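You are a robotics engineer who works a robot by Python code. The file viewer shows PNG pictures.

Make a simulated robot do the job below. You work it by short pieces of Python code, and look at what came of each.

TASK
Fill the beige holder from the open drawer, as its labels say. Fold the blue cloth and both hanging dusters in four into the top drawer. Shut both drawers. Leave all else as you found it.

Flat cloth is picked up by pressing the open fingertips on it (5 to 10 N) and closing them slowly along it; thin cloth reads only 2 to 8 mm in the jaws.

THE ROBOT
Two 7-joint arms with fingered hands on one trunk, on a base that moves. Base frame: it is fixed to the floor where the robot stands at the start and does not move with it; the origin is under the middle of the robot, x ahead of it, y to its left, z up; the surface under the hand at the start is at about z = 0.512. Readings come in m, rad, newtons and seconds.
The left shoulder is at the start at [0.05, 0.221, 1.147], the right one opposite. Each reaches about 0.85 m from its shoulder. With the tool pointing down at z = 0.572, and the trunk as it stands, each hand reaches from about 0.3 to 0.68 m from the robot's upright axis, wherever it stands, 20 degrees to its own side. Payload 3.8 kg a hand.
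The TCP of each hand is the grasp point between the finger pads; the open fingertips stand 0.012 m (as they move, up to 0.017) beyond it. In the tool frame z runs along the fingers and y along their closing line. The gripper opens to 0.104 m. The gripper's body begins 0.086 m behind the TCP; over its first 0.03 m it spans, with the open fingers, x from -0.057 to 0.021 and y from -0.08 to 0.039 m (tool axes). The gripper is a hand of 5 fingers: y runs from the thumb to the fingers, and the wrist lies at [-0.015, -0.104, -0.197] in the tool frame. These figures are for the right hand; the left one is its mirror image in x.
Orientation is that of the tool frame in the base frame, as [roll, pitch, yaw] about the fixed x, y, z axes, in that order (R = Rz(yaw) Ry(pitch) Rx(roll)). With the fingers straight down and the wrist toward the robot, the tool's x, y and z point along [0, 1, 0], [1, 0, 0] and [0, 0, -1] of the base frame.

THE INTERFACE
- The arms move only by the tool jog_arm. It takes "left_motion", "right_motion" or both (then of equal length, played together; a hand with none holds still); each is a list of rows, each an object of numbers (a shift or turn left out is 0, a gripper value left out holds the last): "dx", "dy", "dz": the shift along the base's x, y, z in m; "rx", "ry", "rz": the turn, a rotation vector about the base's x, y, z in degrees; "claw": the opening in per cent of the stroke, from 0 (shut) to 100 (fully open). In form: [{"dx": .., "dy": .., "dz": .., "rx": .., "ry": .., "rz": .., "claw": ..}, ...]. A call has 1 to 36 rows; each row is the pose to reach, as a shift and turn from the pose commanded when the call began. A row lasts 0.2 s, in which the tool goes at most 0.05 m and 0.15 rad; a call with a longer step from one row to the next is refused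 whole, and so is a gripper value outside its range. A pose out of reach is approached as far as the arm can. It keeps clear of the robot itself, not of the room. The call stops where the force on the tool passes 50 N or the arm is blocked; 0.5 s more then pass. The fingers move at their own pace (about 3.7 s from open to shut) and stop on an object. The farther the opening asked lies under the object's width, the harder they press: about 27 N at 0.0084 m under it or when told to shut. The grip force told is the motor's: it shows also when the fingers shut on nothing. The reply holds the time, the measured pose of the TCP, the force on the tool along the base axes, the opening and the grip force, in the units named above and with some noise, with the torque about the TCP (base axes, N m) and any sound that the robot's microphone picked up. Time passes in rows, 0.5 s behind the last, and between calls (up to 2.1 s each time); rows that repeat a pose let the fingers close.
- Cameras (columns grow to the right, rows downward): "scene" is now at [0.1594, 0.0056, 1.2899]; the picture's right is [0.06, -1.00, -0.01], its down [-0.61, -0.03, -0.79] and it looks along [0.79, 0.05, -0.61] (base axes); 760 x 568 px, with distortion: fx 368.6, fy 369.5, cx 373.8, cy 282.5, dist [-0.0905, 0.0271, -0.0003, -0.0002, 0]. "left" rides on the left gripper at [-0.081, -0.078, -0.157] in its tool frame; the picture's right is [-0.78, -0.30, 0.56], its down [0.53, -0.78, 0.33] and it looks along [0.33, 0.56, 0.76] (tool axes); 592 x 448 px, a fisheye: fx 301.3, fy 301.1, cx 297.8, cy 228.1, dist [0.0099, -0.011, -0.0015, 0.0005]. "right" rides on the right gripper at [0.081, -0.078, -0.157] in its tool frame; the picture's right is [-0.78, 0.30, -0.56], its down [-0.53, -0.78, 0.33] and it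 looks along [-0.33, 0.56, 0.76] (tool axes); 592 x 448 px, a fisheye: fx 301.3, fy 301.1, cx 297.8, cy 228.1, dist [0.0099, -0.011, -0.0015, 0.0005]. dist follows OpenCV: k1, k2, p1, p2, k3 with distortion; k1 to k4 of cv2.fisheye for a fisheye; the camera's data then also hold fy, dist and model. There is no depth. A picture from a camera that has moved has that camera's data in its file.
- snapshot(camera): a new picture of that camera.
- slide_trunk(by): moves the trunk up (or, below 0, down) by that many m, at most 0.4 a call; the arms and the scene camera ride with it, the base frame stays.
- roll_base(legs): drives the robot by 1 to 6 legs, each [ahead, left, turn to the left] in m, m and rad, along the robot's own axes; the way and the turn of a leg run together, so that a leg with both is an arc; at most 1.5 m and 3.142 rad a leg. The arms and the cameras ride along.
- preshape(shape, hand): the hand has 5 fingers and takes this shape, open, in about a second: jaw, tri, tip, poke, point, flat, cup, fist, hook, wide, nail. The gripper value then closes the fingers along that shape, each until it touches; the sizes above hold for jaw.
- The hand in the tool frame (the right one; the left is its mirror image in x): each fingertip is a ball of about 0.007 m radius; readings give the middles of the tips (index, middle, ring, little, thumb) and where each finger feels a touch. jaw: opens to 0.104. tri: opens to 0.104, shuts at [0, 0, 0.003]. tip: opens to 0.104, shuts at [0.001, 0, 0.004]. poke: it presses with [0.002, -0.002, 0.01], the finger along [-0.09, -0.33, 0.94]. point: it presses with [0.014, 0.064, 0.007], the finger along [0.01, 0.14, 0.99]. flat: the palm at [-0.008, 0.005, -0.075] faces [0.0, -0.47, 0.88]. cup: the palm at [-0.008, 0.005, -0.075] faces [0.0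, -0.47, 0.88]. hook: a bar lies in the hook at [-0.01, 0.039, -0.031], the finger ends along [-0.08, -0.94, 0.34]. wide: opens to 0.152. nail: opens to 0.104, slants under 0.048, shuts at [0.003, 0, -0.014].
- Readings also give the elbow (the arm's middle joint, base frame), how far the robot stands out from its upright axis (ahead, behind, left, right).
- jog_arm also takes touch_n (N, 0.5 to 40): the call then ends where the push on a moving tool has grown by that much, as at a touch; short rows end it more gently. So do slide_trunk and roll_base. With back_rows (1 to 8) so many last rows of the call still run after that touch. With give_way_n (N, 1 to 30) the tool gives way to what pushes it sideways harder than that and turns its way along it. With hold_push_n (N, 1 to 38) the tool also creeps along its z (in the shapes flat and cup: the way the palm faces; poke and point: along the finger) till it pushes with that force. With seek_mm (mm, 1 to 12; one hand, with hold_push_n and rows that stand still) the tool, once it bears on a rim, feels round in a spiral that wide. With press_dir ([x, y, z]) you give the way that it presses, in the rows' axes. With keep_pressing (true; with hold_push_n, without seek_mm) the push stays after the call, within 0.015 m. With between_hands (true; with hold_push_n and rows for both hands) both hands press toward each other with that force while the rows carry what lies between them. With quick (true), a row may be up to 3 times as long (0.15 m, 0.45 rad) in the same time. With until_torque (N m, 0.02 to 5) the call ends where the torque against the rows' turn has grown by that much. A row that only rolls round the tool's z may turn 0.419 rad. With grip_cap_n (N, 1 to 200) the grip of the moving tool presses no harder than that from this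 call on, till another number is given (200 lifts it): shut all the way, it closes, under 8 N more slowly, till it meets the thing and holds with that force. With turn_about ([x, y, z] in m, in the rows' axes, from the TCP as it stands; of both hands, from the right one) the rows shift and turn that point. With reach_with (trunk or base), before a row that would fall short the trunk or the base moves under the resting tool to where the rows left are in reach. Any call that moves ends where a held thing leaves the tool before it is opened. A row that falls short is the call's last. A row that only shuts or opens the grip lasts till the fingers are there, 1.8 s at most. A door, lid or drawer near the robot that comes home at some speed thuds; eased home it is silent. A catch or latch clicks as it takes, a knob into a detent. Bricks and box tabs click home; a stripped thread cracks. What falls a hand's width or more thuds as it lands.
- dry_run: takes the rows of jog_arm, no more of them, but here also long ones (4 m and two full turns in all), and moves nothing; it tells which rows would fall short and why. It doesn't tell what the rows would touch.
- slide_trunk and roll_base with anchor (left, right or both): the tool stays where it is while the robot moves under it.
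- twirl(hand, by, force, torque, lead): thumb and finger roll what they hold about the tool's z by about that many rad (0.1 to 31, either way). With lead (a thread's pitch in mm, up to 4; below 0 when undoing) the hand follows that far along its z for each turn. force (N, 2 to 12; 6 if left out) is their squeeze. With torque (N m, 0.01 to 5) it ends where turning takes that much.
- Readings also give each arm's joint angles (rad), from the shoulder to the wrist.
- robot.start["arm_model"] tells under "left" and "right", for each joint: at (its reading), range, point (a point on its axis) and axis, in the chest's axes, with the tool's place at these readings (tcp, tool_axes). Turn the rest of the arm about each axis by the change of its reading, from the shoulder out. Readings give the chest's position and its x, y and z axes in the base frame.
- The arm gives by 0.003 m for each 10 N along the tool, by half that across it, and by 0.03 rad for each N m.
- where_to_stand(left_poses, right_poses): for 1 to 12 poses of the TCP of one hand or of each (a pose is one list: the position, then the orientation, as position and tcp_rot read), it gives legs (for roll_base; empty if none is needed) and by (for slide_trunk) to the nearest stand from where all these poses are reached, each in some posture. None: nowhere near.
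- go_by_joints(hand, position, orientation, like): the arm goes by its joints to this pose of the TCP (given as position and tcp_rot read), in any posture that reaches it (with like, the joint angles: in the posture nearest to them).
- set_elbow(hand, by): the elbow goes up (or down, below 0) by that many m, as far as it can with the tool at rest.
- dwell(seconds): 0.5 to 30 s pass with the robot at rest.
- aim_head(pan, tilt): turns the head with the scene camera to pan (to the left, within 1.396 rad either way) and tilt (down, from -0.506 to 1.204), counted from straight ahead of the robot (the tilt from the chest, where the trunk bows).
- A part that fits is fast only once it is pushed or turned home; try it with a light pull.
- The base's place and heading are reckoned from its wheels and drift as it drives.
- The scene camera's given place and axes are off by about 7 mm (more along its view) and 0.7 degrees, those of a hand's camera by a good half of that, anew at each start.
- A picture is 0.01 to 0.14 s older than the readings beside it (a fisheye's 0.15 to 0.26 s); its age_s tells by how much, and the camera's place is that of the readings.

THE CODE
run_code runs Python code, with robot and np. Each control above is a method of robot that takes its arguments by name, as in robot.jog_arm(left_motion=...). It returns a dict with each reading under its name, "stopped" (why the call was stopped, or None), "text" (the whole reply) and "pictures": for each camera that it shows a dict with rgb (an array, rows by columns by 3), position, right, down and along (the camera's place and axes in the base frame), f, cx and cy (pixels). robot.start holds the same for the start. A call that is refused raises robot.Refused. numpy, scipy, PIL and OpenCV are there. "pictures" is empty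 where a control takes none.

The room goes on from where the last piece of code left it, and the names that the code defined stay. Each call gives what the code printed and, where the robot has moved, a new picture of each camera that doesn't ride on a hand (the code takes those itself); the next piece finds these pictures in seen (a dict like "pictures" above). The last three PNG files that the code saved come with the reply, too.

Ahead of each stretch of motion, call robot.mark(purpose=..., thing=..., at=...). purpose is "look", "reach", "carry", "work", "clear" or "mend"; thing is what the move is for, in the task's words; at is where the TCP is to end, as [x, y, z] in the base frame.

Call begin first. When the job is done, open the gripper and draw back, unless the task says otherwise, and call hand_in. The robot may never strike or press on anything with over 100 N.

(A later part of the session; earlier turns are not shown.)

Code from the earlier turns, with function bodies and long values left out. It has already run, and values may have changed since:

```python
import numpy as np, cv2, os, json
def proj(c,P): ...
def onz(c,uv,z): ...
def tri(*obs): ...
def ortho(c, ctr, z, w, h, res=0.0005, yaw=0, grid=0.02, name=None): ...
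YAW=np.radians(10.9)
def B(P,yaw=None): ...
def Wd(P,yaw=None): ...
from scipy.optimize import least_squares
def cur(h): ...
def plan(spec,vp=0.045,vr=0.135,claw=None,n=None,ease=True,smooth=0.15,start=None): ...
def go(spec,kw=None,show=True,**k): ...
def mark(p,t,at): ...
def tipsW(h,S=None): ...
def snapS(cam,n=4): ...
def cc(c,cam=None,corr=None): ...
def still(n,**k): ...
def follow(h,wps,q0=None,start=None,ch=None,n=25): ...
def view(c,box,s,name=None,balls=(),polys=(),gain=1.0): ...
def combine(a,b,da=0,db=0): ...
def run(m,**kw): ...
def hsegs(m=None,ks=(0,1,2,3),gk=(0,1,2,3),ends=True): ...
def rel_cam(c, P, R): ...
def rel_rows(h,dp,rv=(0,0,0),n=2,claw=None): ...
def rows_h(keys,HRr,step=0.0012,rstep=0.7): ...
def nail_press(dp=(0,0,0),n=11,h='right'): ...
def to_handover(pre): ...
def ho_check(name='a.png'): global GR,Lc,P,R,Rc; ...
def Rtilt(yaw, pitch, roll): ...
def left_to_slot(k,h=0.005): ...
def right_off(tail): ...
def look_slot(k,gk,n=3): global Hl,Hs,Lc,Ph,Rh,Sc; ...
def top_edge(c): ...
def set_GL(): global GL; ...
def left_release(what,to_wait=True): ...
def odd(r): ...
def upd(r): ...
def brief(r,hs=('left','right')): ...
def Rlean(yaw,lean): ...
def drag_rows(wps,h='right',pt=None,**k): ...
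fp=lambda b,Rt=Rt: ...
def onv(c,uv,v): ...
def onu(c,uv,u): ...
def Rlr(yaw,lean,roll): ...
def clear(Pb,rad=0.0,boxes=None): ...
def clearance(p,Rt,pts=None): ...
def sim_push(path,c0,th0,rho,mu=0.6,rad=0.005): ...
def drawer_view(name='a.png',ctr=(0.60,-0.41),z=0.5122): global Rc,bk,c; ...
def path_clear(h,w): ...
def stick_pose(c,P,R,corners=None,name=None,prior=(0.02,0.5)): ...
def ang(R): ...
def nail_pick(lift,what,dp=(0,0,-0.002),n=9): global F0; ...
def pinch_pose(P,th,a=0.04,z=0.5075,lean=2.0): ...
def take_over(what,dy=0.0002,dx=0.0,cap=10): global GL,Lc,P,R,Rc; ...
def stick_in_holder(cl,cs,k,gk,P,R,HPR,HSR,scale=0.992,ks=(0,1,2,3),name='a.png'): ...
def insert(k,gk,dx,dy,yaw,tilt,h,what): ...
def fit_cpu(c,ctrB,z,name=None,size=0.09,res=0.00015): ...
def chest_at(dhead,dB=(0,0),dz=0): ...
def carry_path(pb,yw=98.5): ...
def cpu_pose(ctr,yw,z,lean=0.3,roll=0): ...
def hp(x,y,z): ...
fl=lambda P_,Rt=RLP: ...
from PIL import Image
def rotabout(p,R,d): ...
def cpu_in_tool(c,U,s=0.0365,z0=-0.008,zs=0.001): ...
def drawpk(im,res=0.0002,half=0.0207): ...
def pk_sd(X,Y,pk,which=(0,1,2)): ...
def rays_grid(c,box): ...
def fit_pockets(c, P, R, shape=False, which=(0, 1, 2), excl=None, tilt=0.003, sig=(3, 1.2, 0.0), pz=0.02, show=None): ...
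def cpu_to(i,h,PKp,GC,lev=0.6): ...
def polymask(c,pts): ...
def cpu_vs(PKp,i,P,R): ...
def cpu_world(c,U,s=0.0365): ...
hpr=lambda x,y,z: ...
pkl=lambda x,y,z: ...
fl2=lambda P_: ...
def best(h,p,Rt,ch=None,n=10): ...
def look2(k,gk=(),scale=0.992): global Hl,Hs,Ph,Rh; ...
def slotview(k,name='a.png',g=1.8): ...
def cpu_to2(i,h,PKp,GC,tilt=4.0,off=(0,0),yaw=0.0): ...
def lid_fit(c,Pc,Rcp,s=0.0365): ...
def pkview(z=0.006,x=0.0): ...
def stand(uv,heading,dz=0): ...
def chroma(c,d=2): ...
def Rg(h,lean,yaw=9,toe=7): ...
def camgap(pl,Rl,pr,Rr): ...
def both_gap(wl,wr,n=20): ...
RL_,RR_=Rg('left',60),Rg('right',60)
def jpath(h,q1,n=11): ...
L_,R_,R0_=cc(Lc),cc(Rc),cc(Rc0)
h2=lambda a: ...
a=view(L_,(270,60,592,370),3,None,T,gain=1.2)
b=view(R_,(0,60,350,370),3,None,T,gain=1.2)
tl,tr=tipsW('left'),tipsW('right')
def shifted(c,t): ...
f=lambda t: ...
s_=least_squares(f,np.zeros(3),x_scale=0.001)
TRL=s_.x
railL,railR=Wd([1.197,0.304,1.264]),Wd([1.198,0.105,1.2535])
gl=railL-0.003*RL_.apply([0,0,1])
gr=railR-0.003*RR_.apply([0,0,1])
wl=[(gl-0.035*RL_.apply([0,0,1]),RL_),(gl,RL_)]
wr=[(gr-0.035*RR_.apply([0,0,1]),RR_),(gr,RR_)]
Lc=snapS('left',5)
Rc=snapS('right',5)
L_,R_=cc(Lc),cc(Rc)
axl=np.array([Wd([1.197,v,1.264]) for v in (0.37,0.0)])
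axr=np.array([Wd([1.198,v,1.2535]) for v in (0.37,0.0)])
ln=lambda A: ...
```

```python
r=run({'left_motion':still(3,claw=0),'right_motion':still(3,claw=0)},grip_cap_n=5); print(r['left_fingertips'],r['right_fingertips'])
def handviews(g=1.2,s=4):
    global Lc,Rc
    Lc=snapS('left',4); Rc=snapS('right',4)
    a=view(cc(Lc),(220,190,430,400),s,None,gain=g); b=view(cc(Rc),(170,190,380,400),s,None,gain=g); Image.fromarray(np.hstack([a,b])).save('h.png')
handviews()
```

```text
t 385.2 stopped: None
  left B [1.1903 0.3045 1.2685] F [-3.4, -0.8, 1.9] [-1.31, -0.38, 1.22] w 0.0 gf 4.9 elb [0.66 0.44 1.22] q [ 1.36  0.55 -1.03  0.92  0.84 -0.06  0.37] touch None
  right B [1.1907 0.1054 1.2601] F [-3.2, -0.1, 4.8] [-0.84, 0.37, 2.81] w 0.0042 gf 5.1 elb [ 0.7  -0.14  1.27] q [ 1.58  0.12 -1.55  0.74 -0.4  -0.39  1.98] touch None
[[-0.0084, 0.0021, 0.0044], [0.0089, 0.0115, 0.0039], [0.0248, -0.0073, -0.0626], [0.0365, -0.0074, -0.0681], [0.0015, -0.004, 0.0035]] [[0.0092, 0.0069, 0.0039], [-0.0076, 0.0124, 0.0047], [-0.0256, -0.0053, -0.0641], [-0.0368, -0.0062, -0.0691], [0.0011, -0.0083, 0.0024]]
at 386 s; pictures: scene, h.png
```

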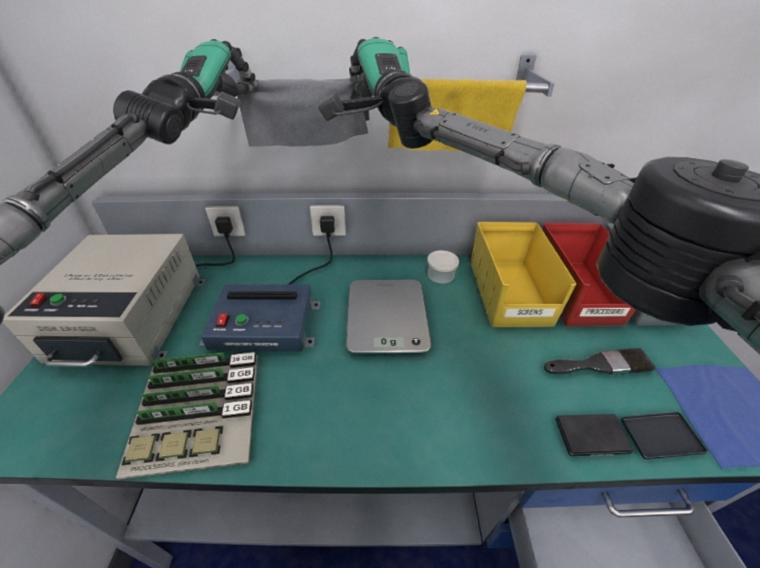

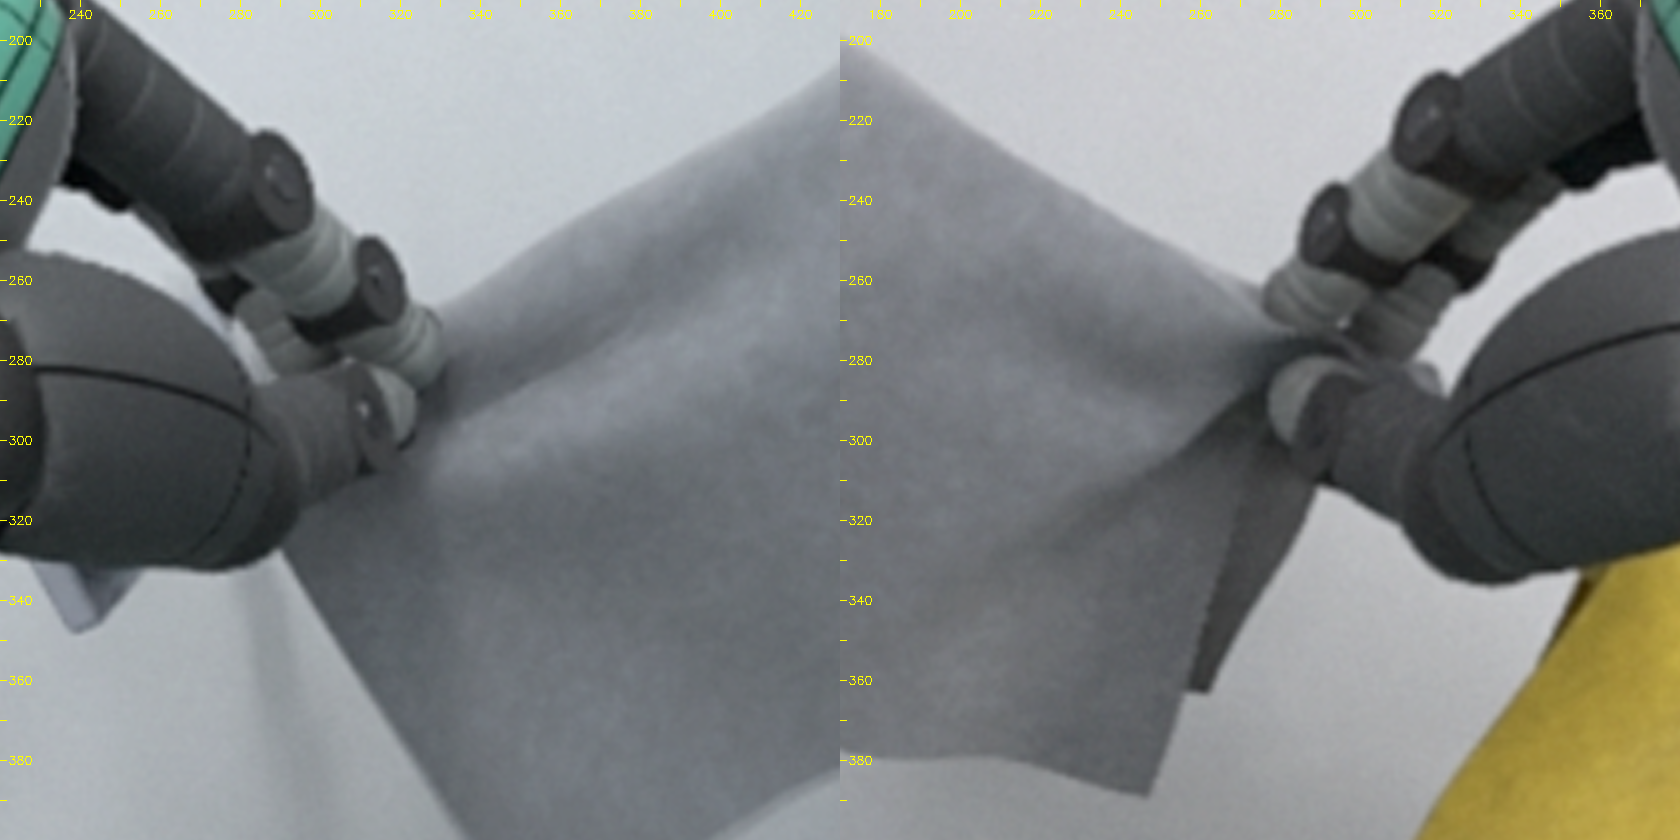

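```python
mark("carry","grey duster to the bench",Wd([0.78,-0.06,0.84]))
dl=Wd([-0.866,0,0.5])
rows=[dict(dx=0.0,claw=0)]+[dict(zip(['dx','dy','dz'],[float(v) for v in dl*s])) for s in (0.004,0.010,0.018,0.025)]
r=run({'left_motion':rows,'right_motion':[dict(x) for x in rows]},grip_cap_n=14); print(r['left_fingertips'],r['right_fingertips']); handviews()
```

```text
t 387.7 stopped: None
  left B [1.1728 0.3048 1.2785] F [0.2, 0.3, -0.1]  w 0.0 gf 14.3 elb [0.65 0.45 1.2 ] q [ 1.26  0.58 -0.85  1.09  0.71 -0.18  0.39] touch None
  right B [1.1732 0.1039 1.2678] F [0.9, 1.2, -0.5]  w 0.0035 gf 13.7 elb [ 0.7  -0.17  1.28] q [ 1.64  0.22 -1.63  0.95 -0.26 -0.5   1.92] touch None
[[-0.0083, 0.0012, 0.0044], [0.0077, 0.0098, 0.0033], [0.0254, -0.0043, -0.0654], [0.037, -0.0062, -0.0697], [0.0021, -0.0023, 0.0014]] [[0.009, 0.0062, 0.0032], [-0.0088, 0.0077, 0.0033], [-0.025, -0.0038, -0.0647], [-0.0362, -0.0049, -0.0694], [0.0009, -0.0053, 0.001]]
at 390 s; pictures: scene, h.png
```

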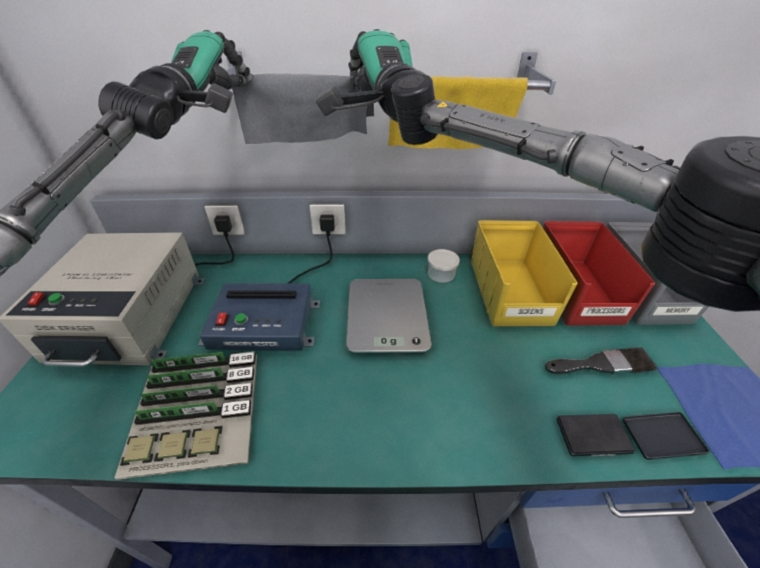

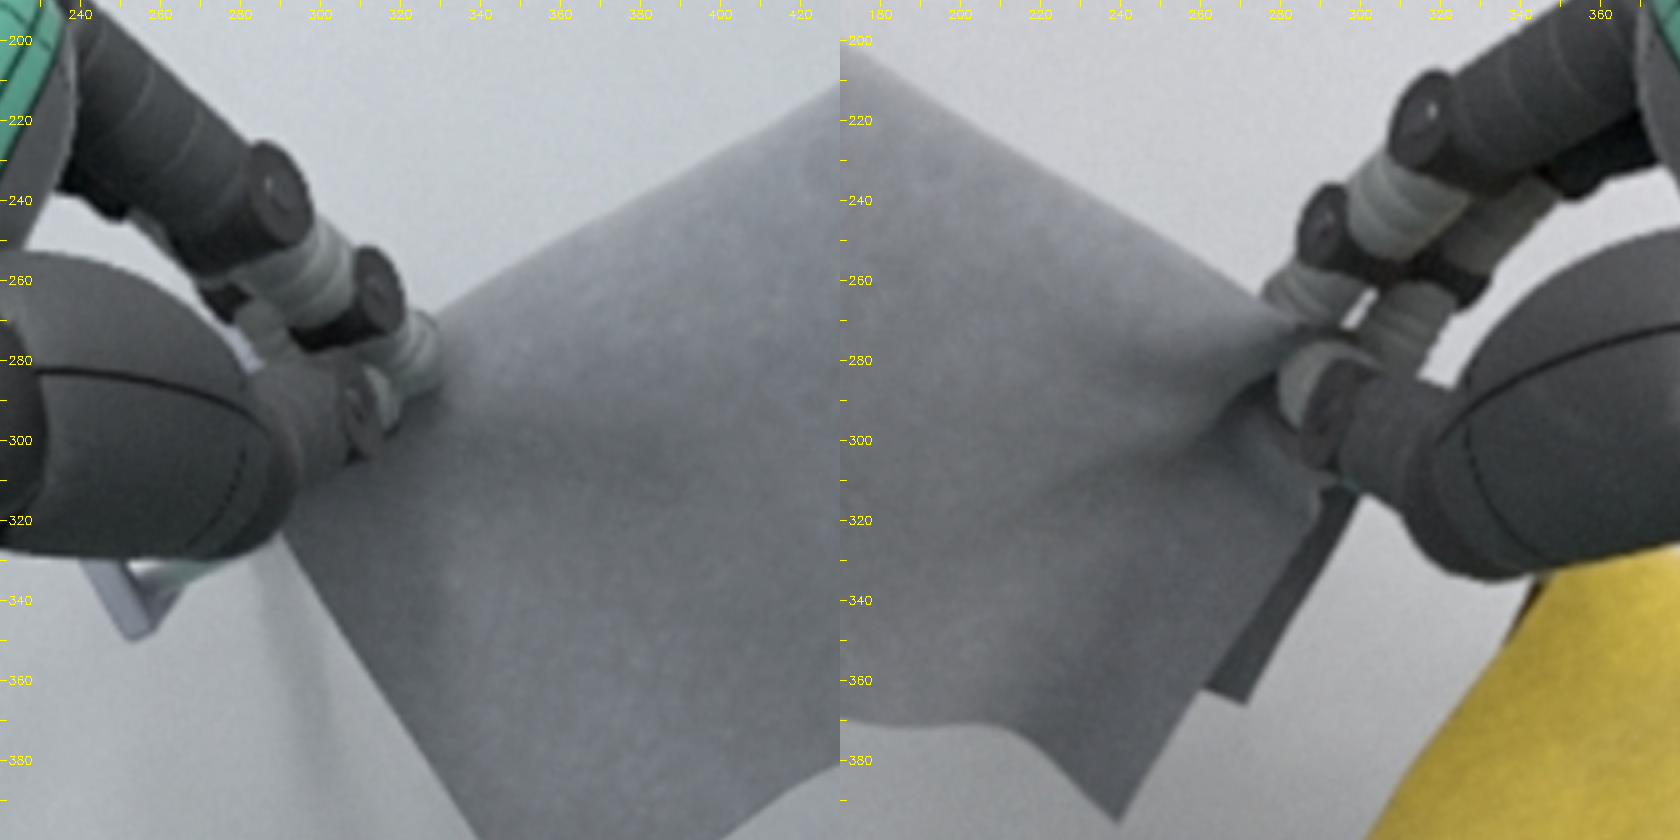

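```python
pl0,pr0=cur('left')[0],cur('right')[0]
DL=B(pl0)-B(pr0); print(DL)
def two(keys,DL=None):   # keys: (right TCP in bench, lean)
    wl=[];wr=[]
    for k in keys:
        b=np.array(k[0],float); d=k[2] if len(k)>2 else DL
        wr.append((Wd(b),Rg('right',k[1]))); wl.append((Wd(b+d),Rg('left',k[1])))
    return {'left':wl,'right':wr}
def plan2(spec,**k):
    # same timing for both hands
    m=plan(spec,**k); return m
D2=np.array([0,0.199,0.007])
spec=two([((1.135,0.104,1.335),55,DL),((1.08,0.09,1.345),48,DL),((0.95,0.0,1.20),30,D2),((0.90,-0.05,1.02),18,D2)])
for h in spec: print(h,follow(h,spec[h])[:4])
m=plan(spec,vp=0.035); 
sep=[np.linalg.norm((pl0+[a['dx'],a['dy'],a['dz']])-(pr0+[b['dx'],b['dy'],b['dz']])) for a,b in zip(m['left_motion'],m['right_motion'])]; print(np.round(sep,3))
d=robot.dry_run(**m); print(d['text'][:100])
```

```text
[-0.0004  0.2009  0.0107]
left (array([ 0.8832,  0.7678, -1.0757,  2.068 ,  0.353 , -1.126 ,  1.0961]), np.float64(5.332960033722217e-05), np.float64(0.4143957654353909), np.float64(1.131569288381999))
right (array([ 1.7514,  1.0433, -2.0441,  2.116 ,  0.4122, -0.7586,  1.5629]), np.float64(3.07784019969546e-05), np.float64(0.3862744007257124), np.float64(1.2799557581358643))
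[0.201 0.201 0.201 0.201 0.201 0.201 0.2   0.2   0.2   0.2   0.199 0.199 0.199 0.199 0.199 0.199 0.199]
every row is in reach
left fingertips at the last pose, as now bent (base frame): [[0.857, 0.308, 1.
at 392 s; pictures: scene
```

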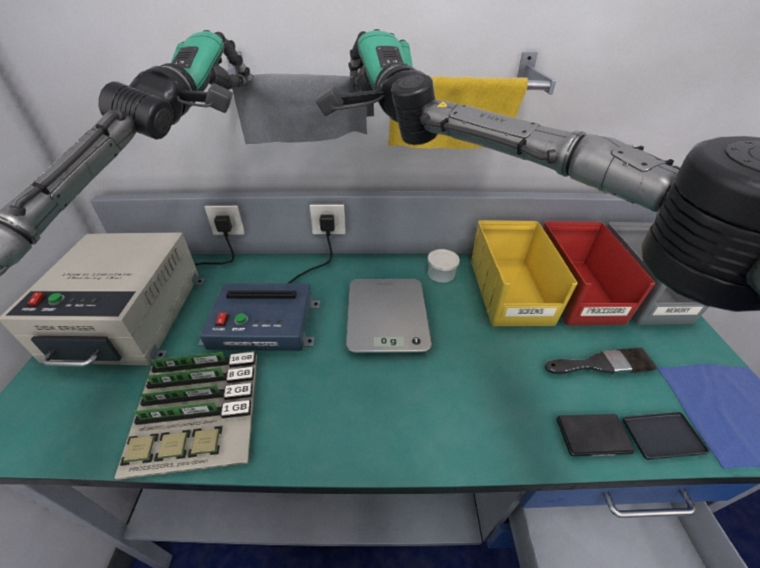

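```python
r=run(m)
Sc=snapS('scene',4); view(Sc,(230,200,560,500),3.5,'a.png'); Lc=snapS('left',3); Rc=snapS('right',3); Image.fromarray(np.hstack([np.uint8(Lc['rgb']),np.uint8(Rc['rgb'])])).resize((1776,672),Image.LANCZOS).save('h.png')
```

```text
t 396.0 stopped: None
  left B [0.8994 0.1491 1.0262] F [-0.1, 0.1, 0.0]  w 0.0 gf 13.8 elb [0.58 0.49 1.13] q [ 0.88  0.77 -1.08  2.07  0.35 -1.12  1.1 ] touch None
  right B [ 0.9001 -0.0497  1.0191] F [0.8, 1.0, 0.1]  w 0.0034 gf 14.1 elb [ 0.58 -0.37  1.28] q [ 1.74  1.04 -2.03  2.11  0.42 -0.76  1.55] touch None
at 399 s; pictures: scene, a.png, h.png
```

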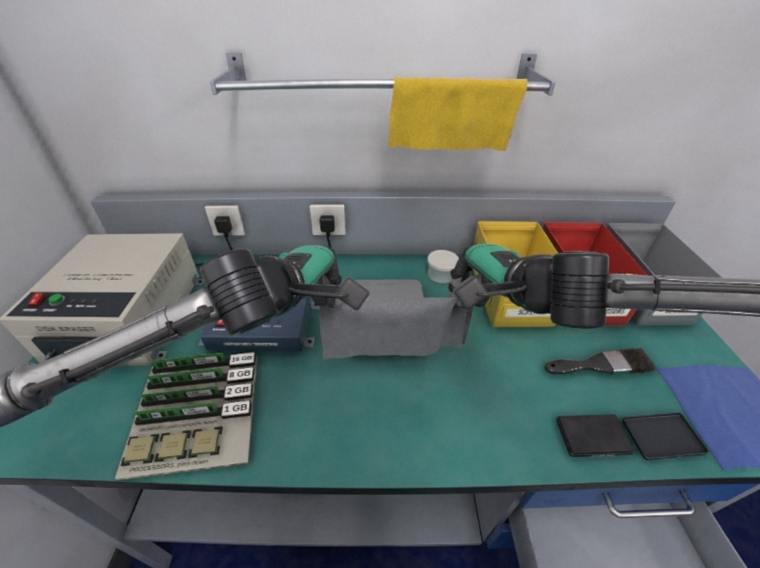

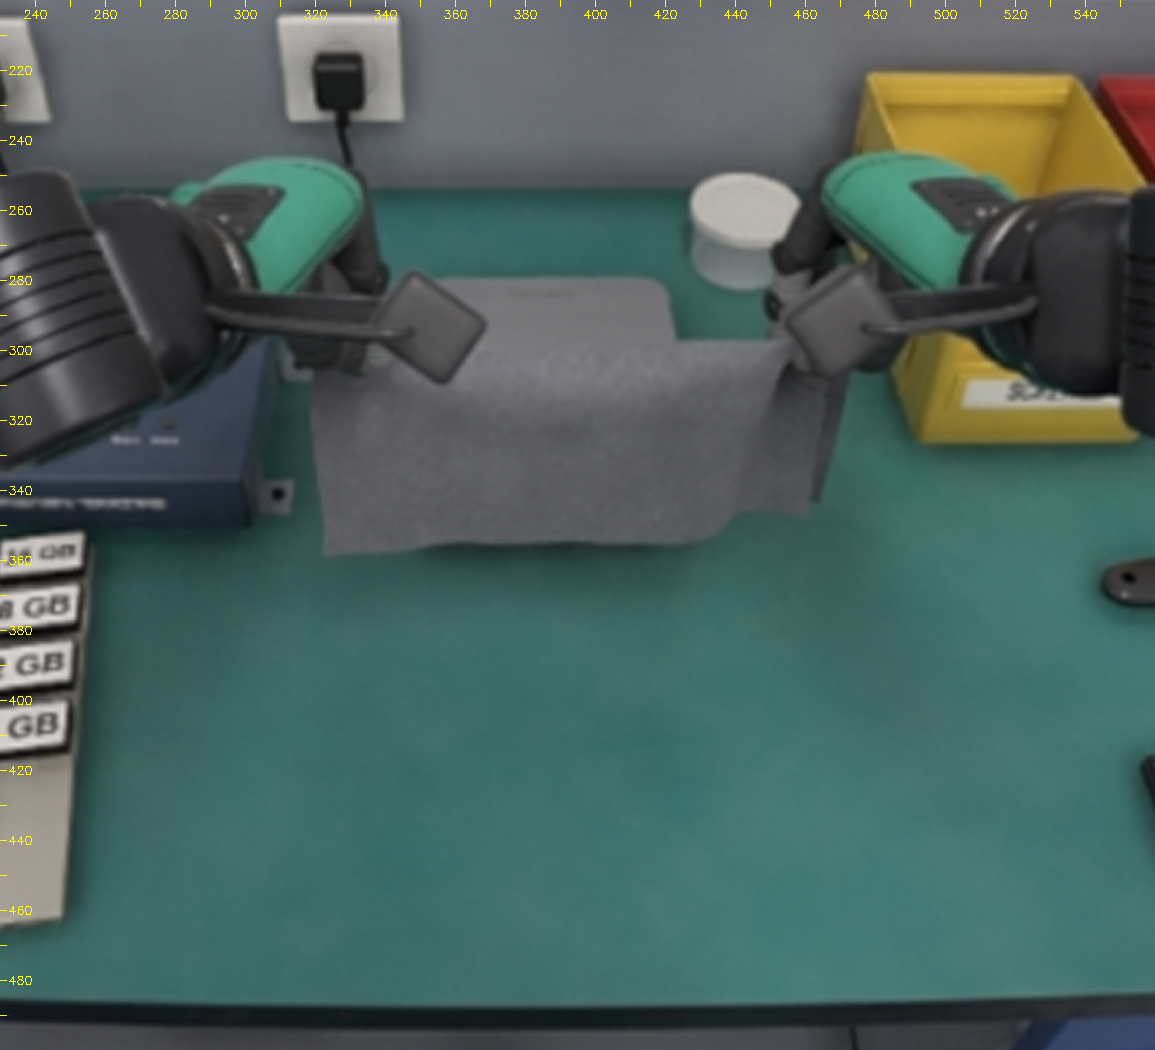

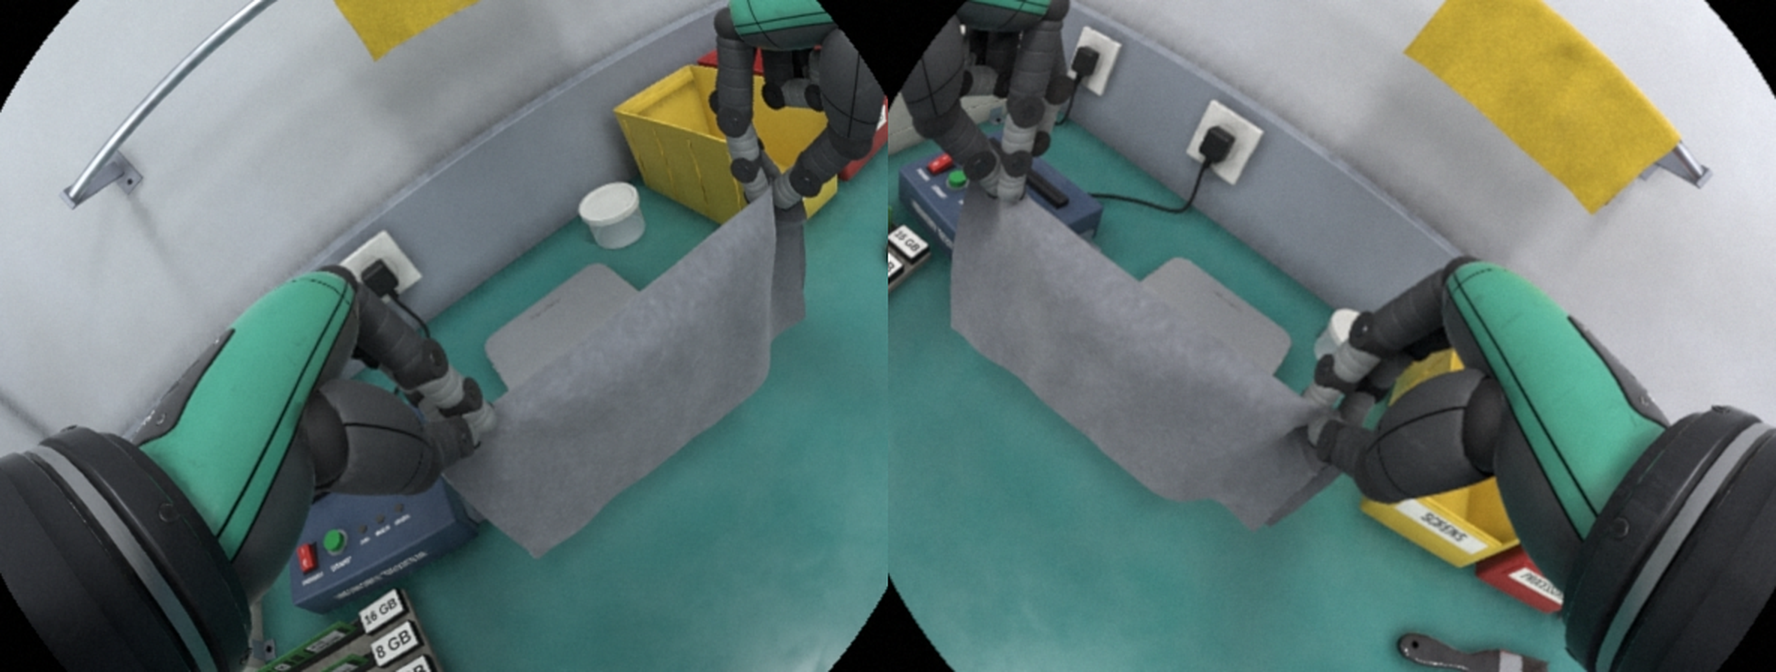

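```python
L_,R_=cc(Lc),cc(Rc); h15=lambda x,y,off=0:np.array([(x-off)/1.5,y/1.5])
print('BL',B(tri((L_,h15(537,557)),(R_,h15(951,327,888)))[0]),'BR',B(tri((L_,h15(805,318)),(R_,h15(1254,531,888)))[0]))
print([B(onz(cc(Sc),uv,0.825)).round(3) for uv in ((350,352),(428,352),(380,487),(560,418),(256,352),(248,462))])
D2=np.array([0,0.199,0.005])
spec=two([((0.905,-0.06,0.945),18,D2),((0.845,-0.06,0.89),20,D2),((0.775,-0.06,0.845),20,D2)])
for h in spec: print(h,follow(h,spec[h])[:4])
m=plan(spec,vp=0.022); d=robot.dry_run(**m); print(len(m['left_motion']),d['text'][:100])
```

```text
BL [0.8856 0.1735 0.8972] BR [ 0.9001 -0.0664  0.9066]
[array([0.957, 0.137, 0.825]), array([ 0.957, -0.019,  0.825]), array([0.7  , 0.079, 0.825]), array([ 0.809, -0.236,  0.825]), array([0.954, 0.327, 0.825]), array([0.734, 0.288, 0.825])]
left (array([ 0.3972,  0.799 , -1.2582,  2.0834, -0.3914, -0.9697,  1.4685]), np.float64(5.5283797777591415e-06), np.float64(0.42988568943709815), np.float64(1.0671270519225315))
right (array([ 1.1503,  1.075 , -2.0882,  2.1327, -0.478 , -0.9062,  2.04  ]), np.float64(1.5445364714414165e-05), np.float64(0.3805864250689246), np.float64(1.1890894531379053))
13 every row is in reach
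left fingertips at the last pose, as now bent (base frame): [[0.737, 0.275, 0.
at 402 s; pictures: scene
```

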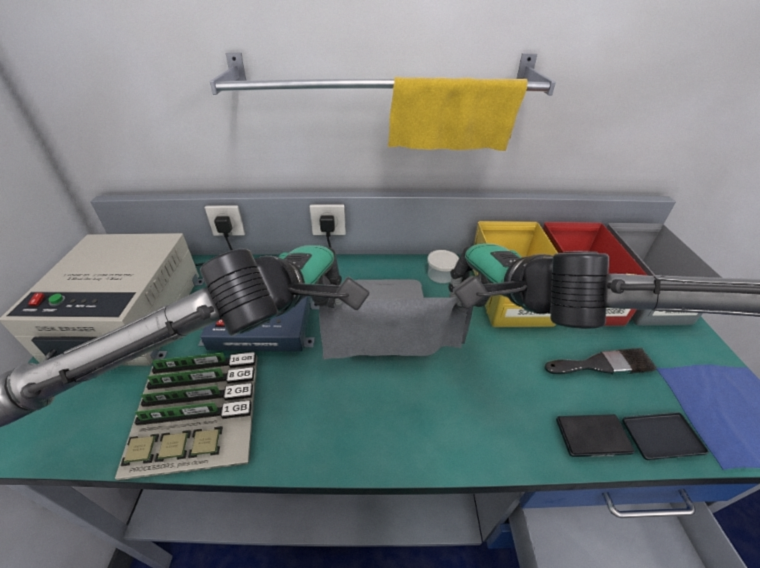

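```python
spec=two([((0.91,-0.06,0.962),18,D2),((0.845,-0.06,0.895),20,D2),((0.772,-0.06,0.843),20,D2)])
m=plan(spec,vp=0.02); r=run(m)
Sc=snapS('scene',4); view(Sc,(230,270,560,520),3.5,'a.png'); Lc=snapS('left',3); Rc=snapS('right',3); Image.fromarray(np.hstack([np.uint8(Lc['rgb']),np.uint8(Rc['rgb'])])).resize((1776,672),Image.LANCZOS).save('h.png')
```

```text
t 407.1 stopped: None
  left B [0.7722 0.1386 0.8489] F [0.0, 0.1, 0.0]  w 0.0 gf 13.6 elb [0.49 0.5  1.07] q [ 0.4   0.8  -1.27  2.09 -0.4  -0.98  1.47] touch None
  right B [ 0.772  -0.0605  0.8437] F [0.9, 1.0, 0.0]  w 0.0034 gf 13.7 elb [ 0.55 -0.38  1.19] q [ 1.15  1.08 -2.1   2.14 -0.49 -0.92  2.05] touch None
at 407 s; pictures: scene, a.png, h.png
```

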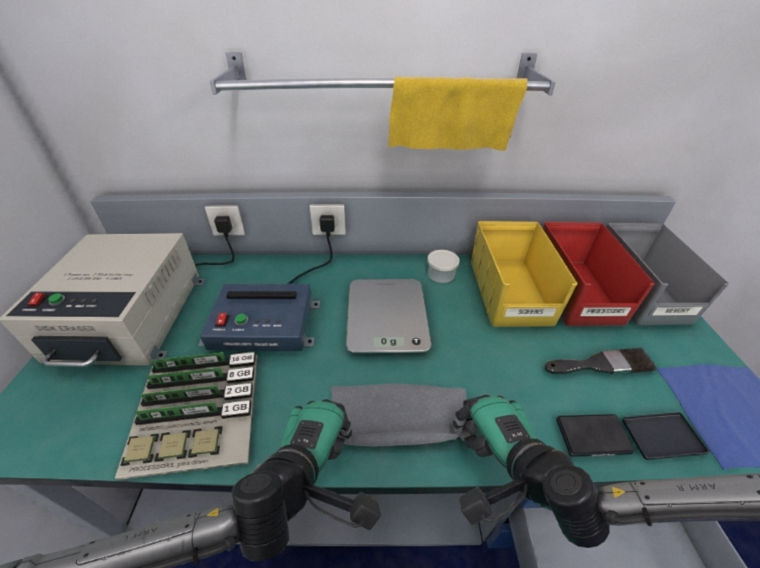

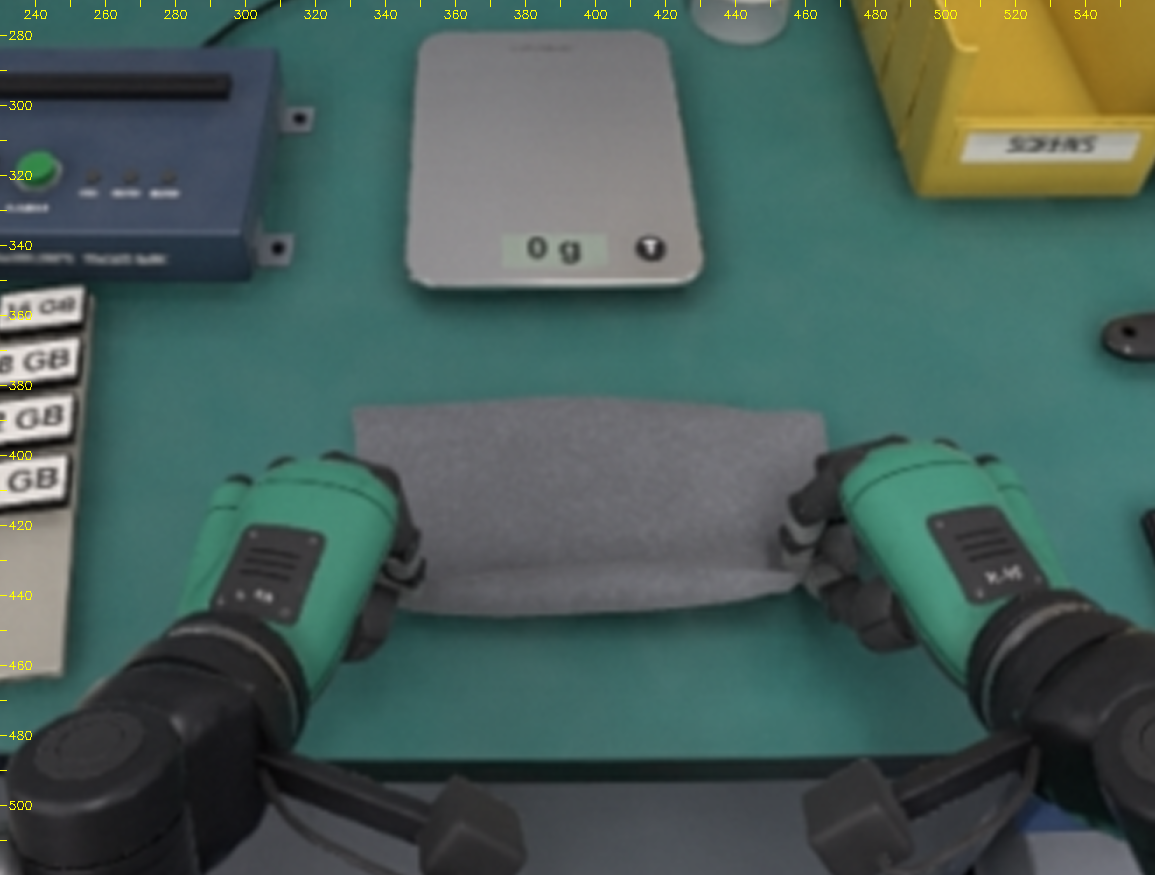

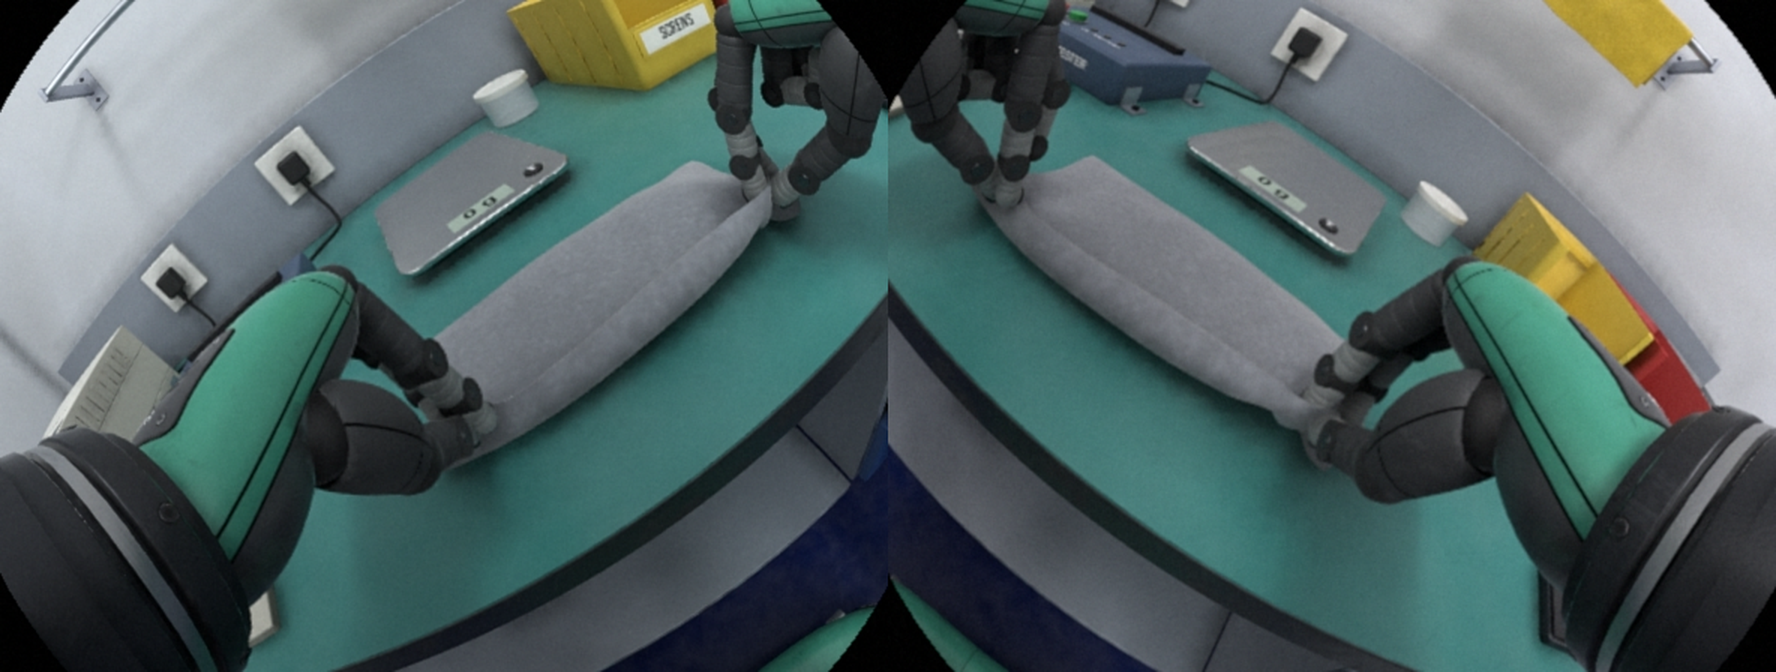

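```python
pl0,Rl0=cur('left'); pr0,Rr0=cur('right')
mark("clear","grey duster",pr0+Wd([0,-0.08,0.08]))
r=run({'left_motion':still(1,claw=26),'right_motion':still(1,claw=26)})
spec={'left':[(pl0+Wd([-0.008,0.008,0.03]),Rl0),(Wd([0.79,0.30,0.98]),Rg('left',25))],'right':[(pr0+Wd([-0.008,-0.008,0.03]),Rr0),(Wd([0.72,-0.17,0.93]),Rg('right',25))]}
r=go(spec,vp=0.04)
Sc=snapS('scene',5); view(Sc,(300,350,500,480),6,'a.png',gain=1.1); Lc=snapS('left',3); Rc=snapS('right',3); Image.fromarray(np.hstack([np.uint8(Lc['rgb']),np.uint8(Rc['rgb'])])).resize((1776,672),Image.LANCZOS).save('h.png')
```

```text
t 408.6 stopped: None
  left B [0.7722 0.1386 0.8485] F [0.1, 0.3, -0.1] [0.02, 0.34, 0.0] w 0.0258 gf 0.0 elb [0.49 0.5  1.07] q [ 0.4   0.8  -1.27  2.09 -0.4  -0.98  1.47] touch None
  right B [ 0.7723 -0.0604  0.8439] F [0.7, 0.9, -0.1] [0.82, 0.85, 0.0] w 0.0279 gf 0.1 elb [ 0.55 -0.38  1.19] q [ 1.15  1.08 -2.1   2.14 -0.49 -0.92  2.05] touch None
t 410.4 stopped: None
  left B [0.7893 0.2998 0.9803] F [-0.2, 0.4, -0.2]  w 0.0259 gf 0.1 elb [0.43 0.6  1.25] q [ 0.4   1.54 -1.    2.42 -0.22 -0.64  1.7 ] touch None
  right B [ 0.7196 -0.1697  0.9301] F [0.8, 1.0, -0.2]  w 0.0281 gf 0.1 elb [ 0.38 -0.43  1.27] q [ 1.17  1.74 -2.08  2.42 -0.82 -0.57  2.11] touch None
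at 410 s; pictures: scene, a.png, h.png
```

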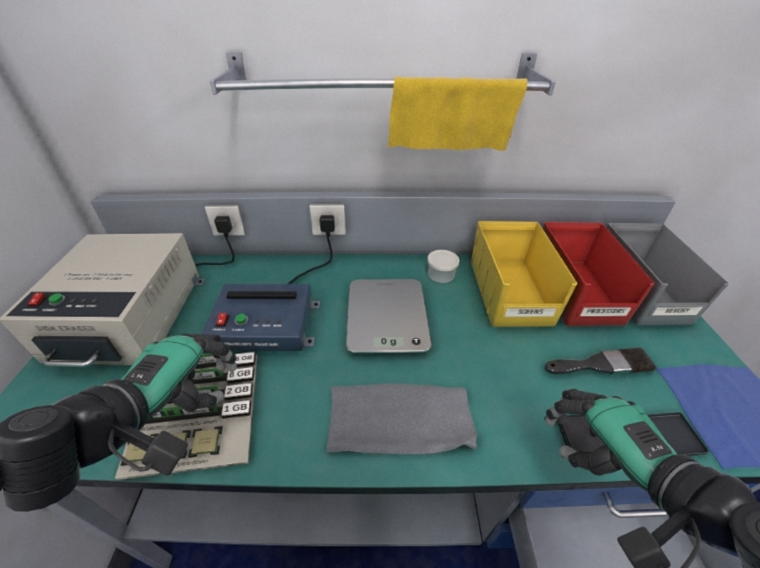

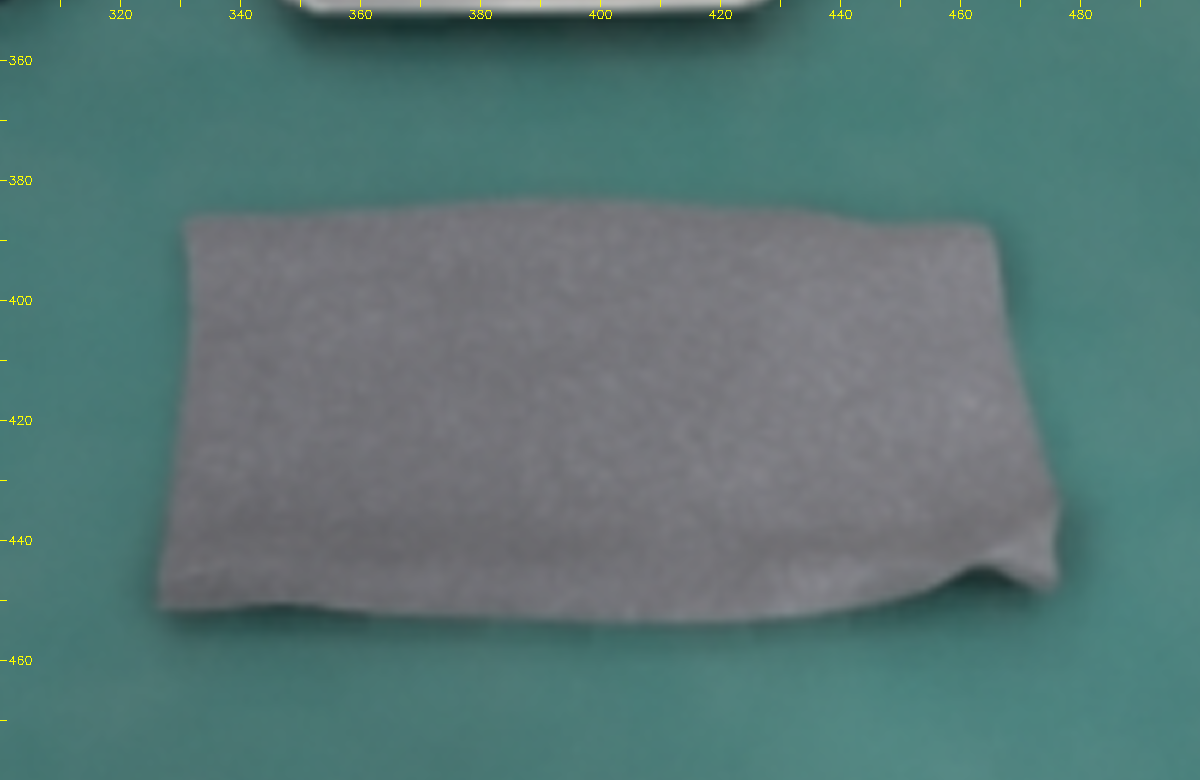

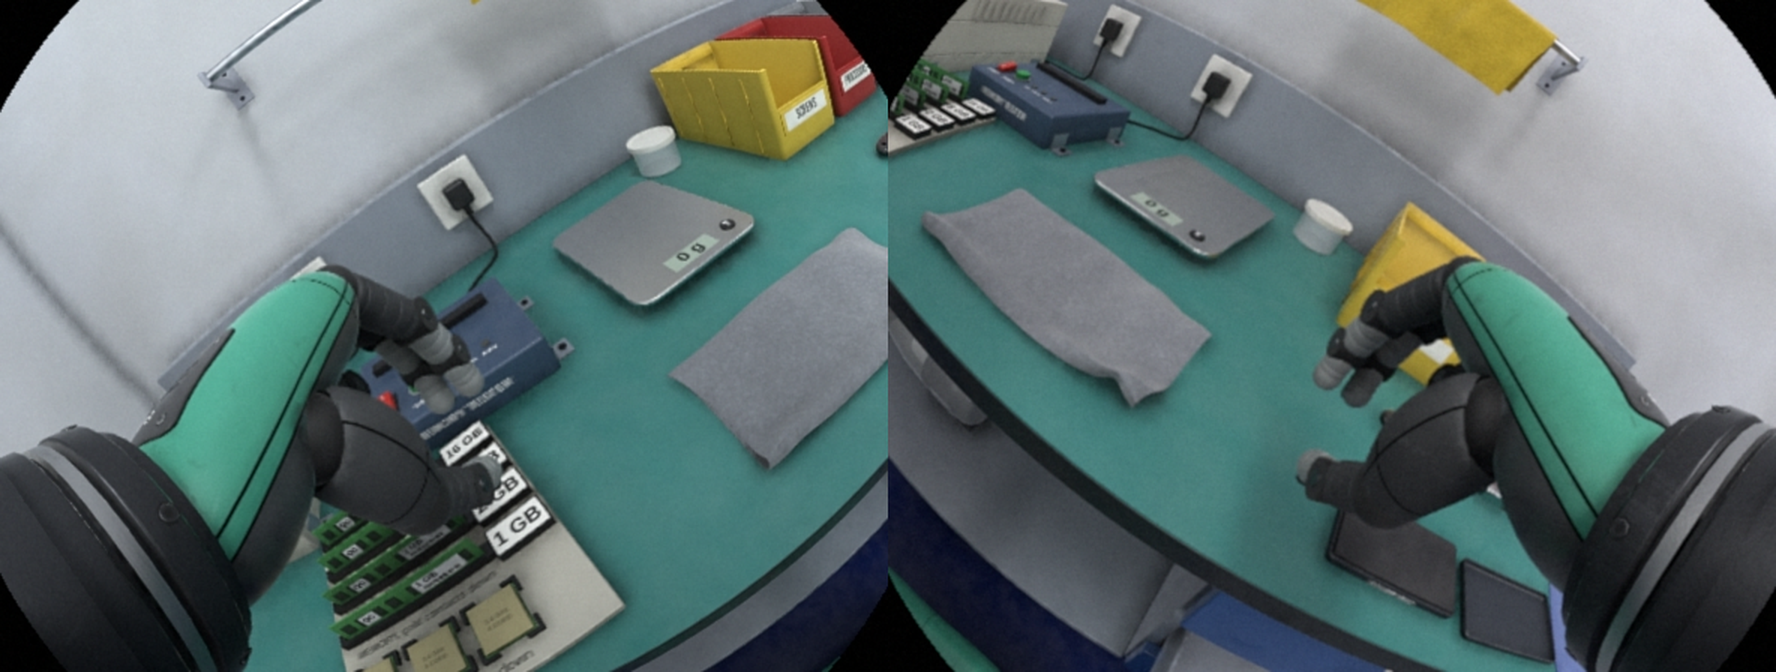

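```python
Lc=snapS('left',8); Rc=snapS('right',8); Sc=snapS('scene',8)
def enh(im,k=3.0,s=25):
    f=im.astype(np.float32); b=cv2.GaussianBlur(f,(0,0),s); return np.clip(b+k*(cv2.GaussianBlur(f,(0,0),1.5)-b),0,255).astype(np.uint8)
Image.fromarray(enh(view(cc(Rc),(10,110,230,285),5.5,None,gain=1.1))).save('a.png'); Image.fromarray(enh(view(cc(Lc),(435,140,592,320),5.5,None,gain=1.1))).save('b.png')
im,bk=ortho(cc(Sc),Wd([0.82,0.04,0]),0.83,0.32,0.2,res=0.0003,yaw=YAW); Image.fromarray(enh(im)).save('c.png')
print([B(onz(cc(Sc),uv,0.83)).round(3) for uv in ((331,386),(465,388),(476,449),(326,452),(400,383),(405,454))])
```

```text
[array([0.873, 0.167, 0.83 ]), array([ 0.869, -0.077,  0.83 ]), array([ 0.755, -0.075,  0.83 ]), array([0.75 , 0.165, 0.83 ]), array([0.88 , 0.041, 0.83 ]), array([0.748, 0.039, 0.83 ])]
at 410 s; pictures: a.png, b.png, c.png
```

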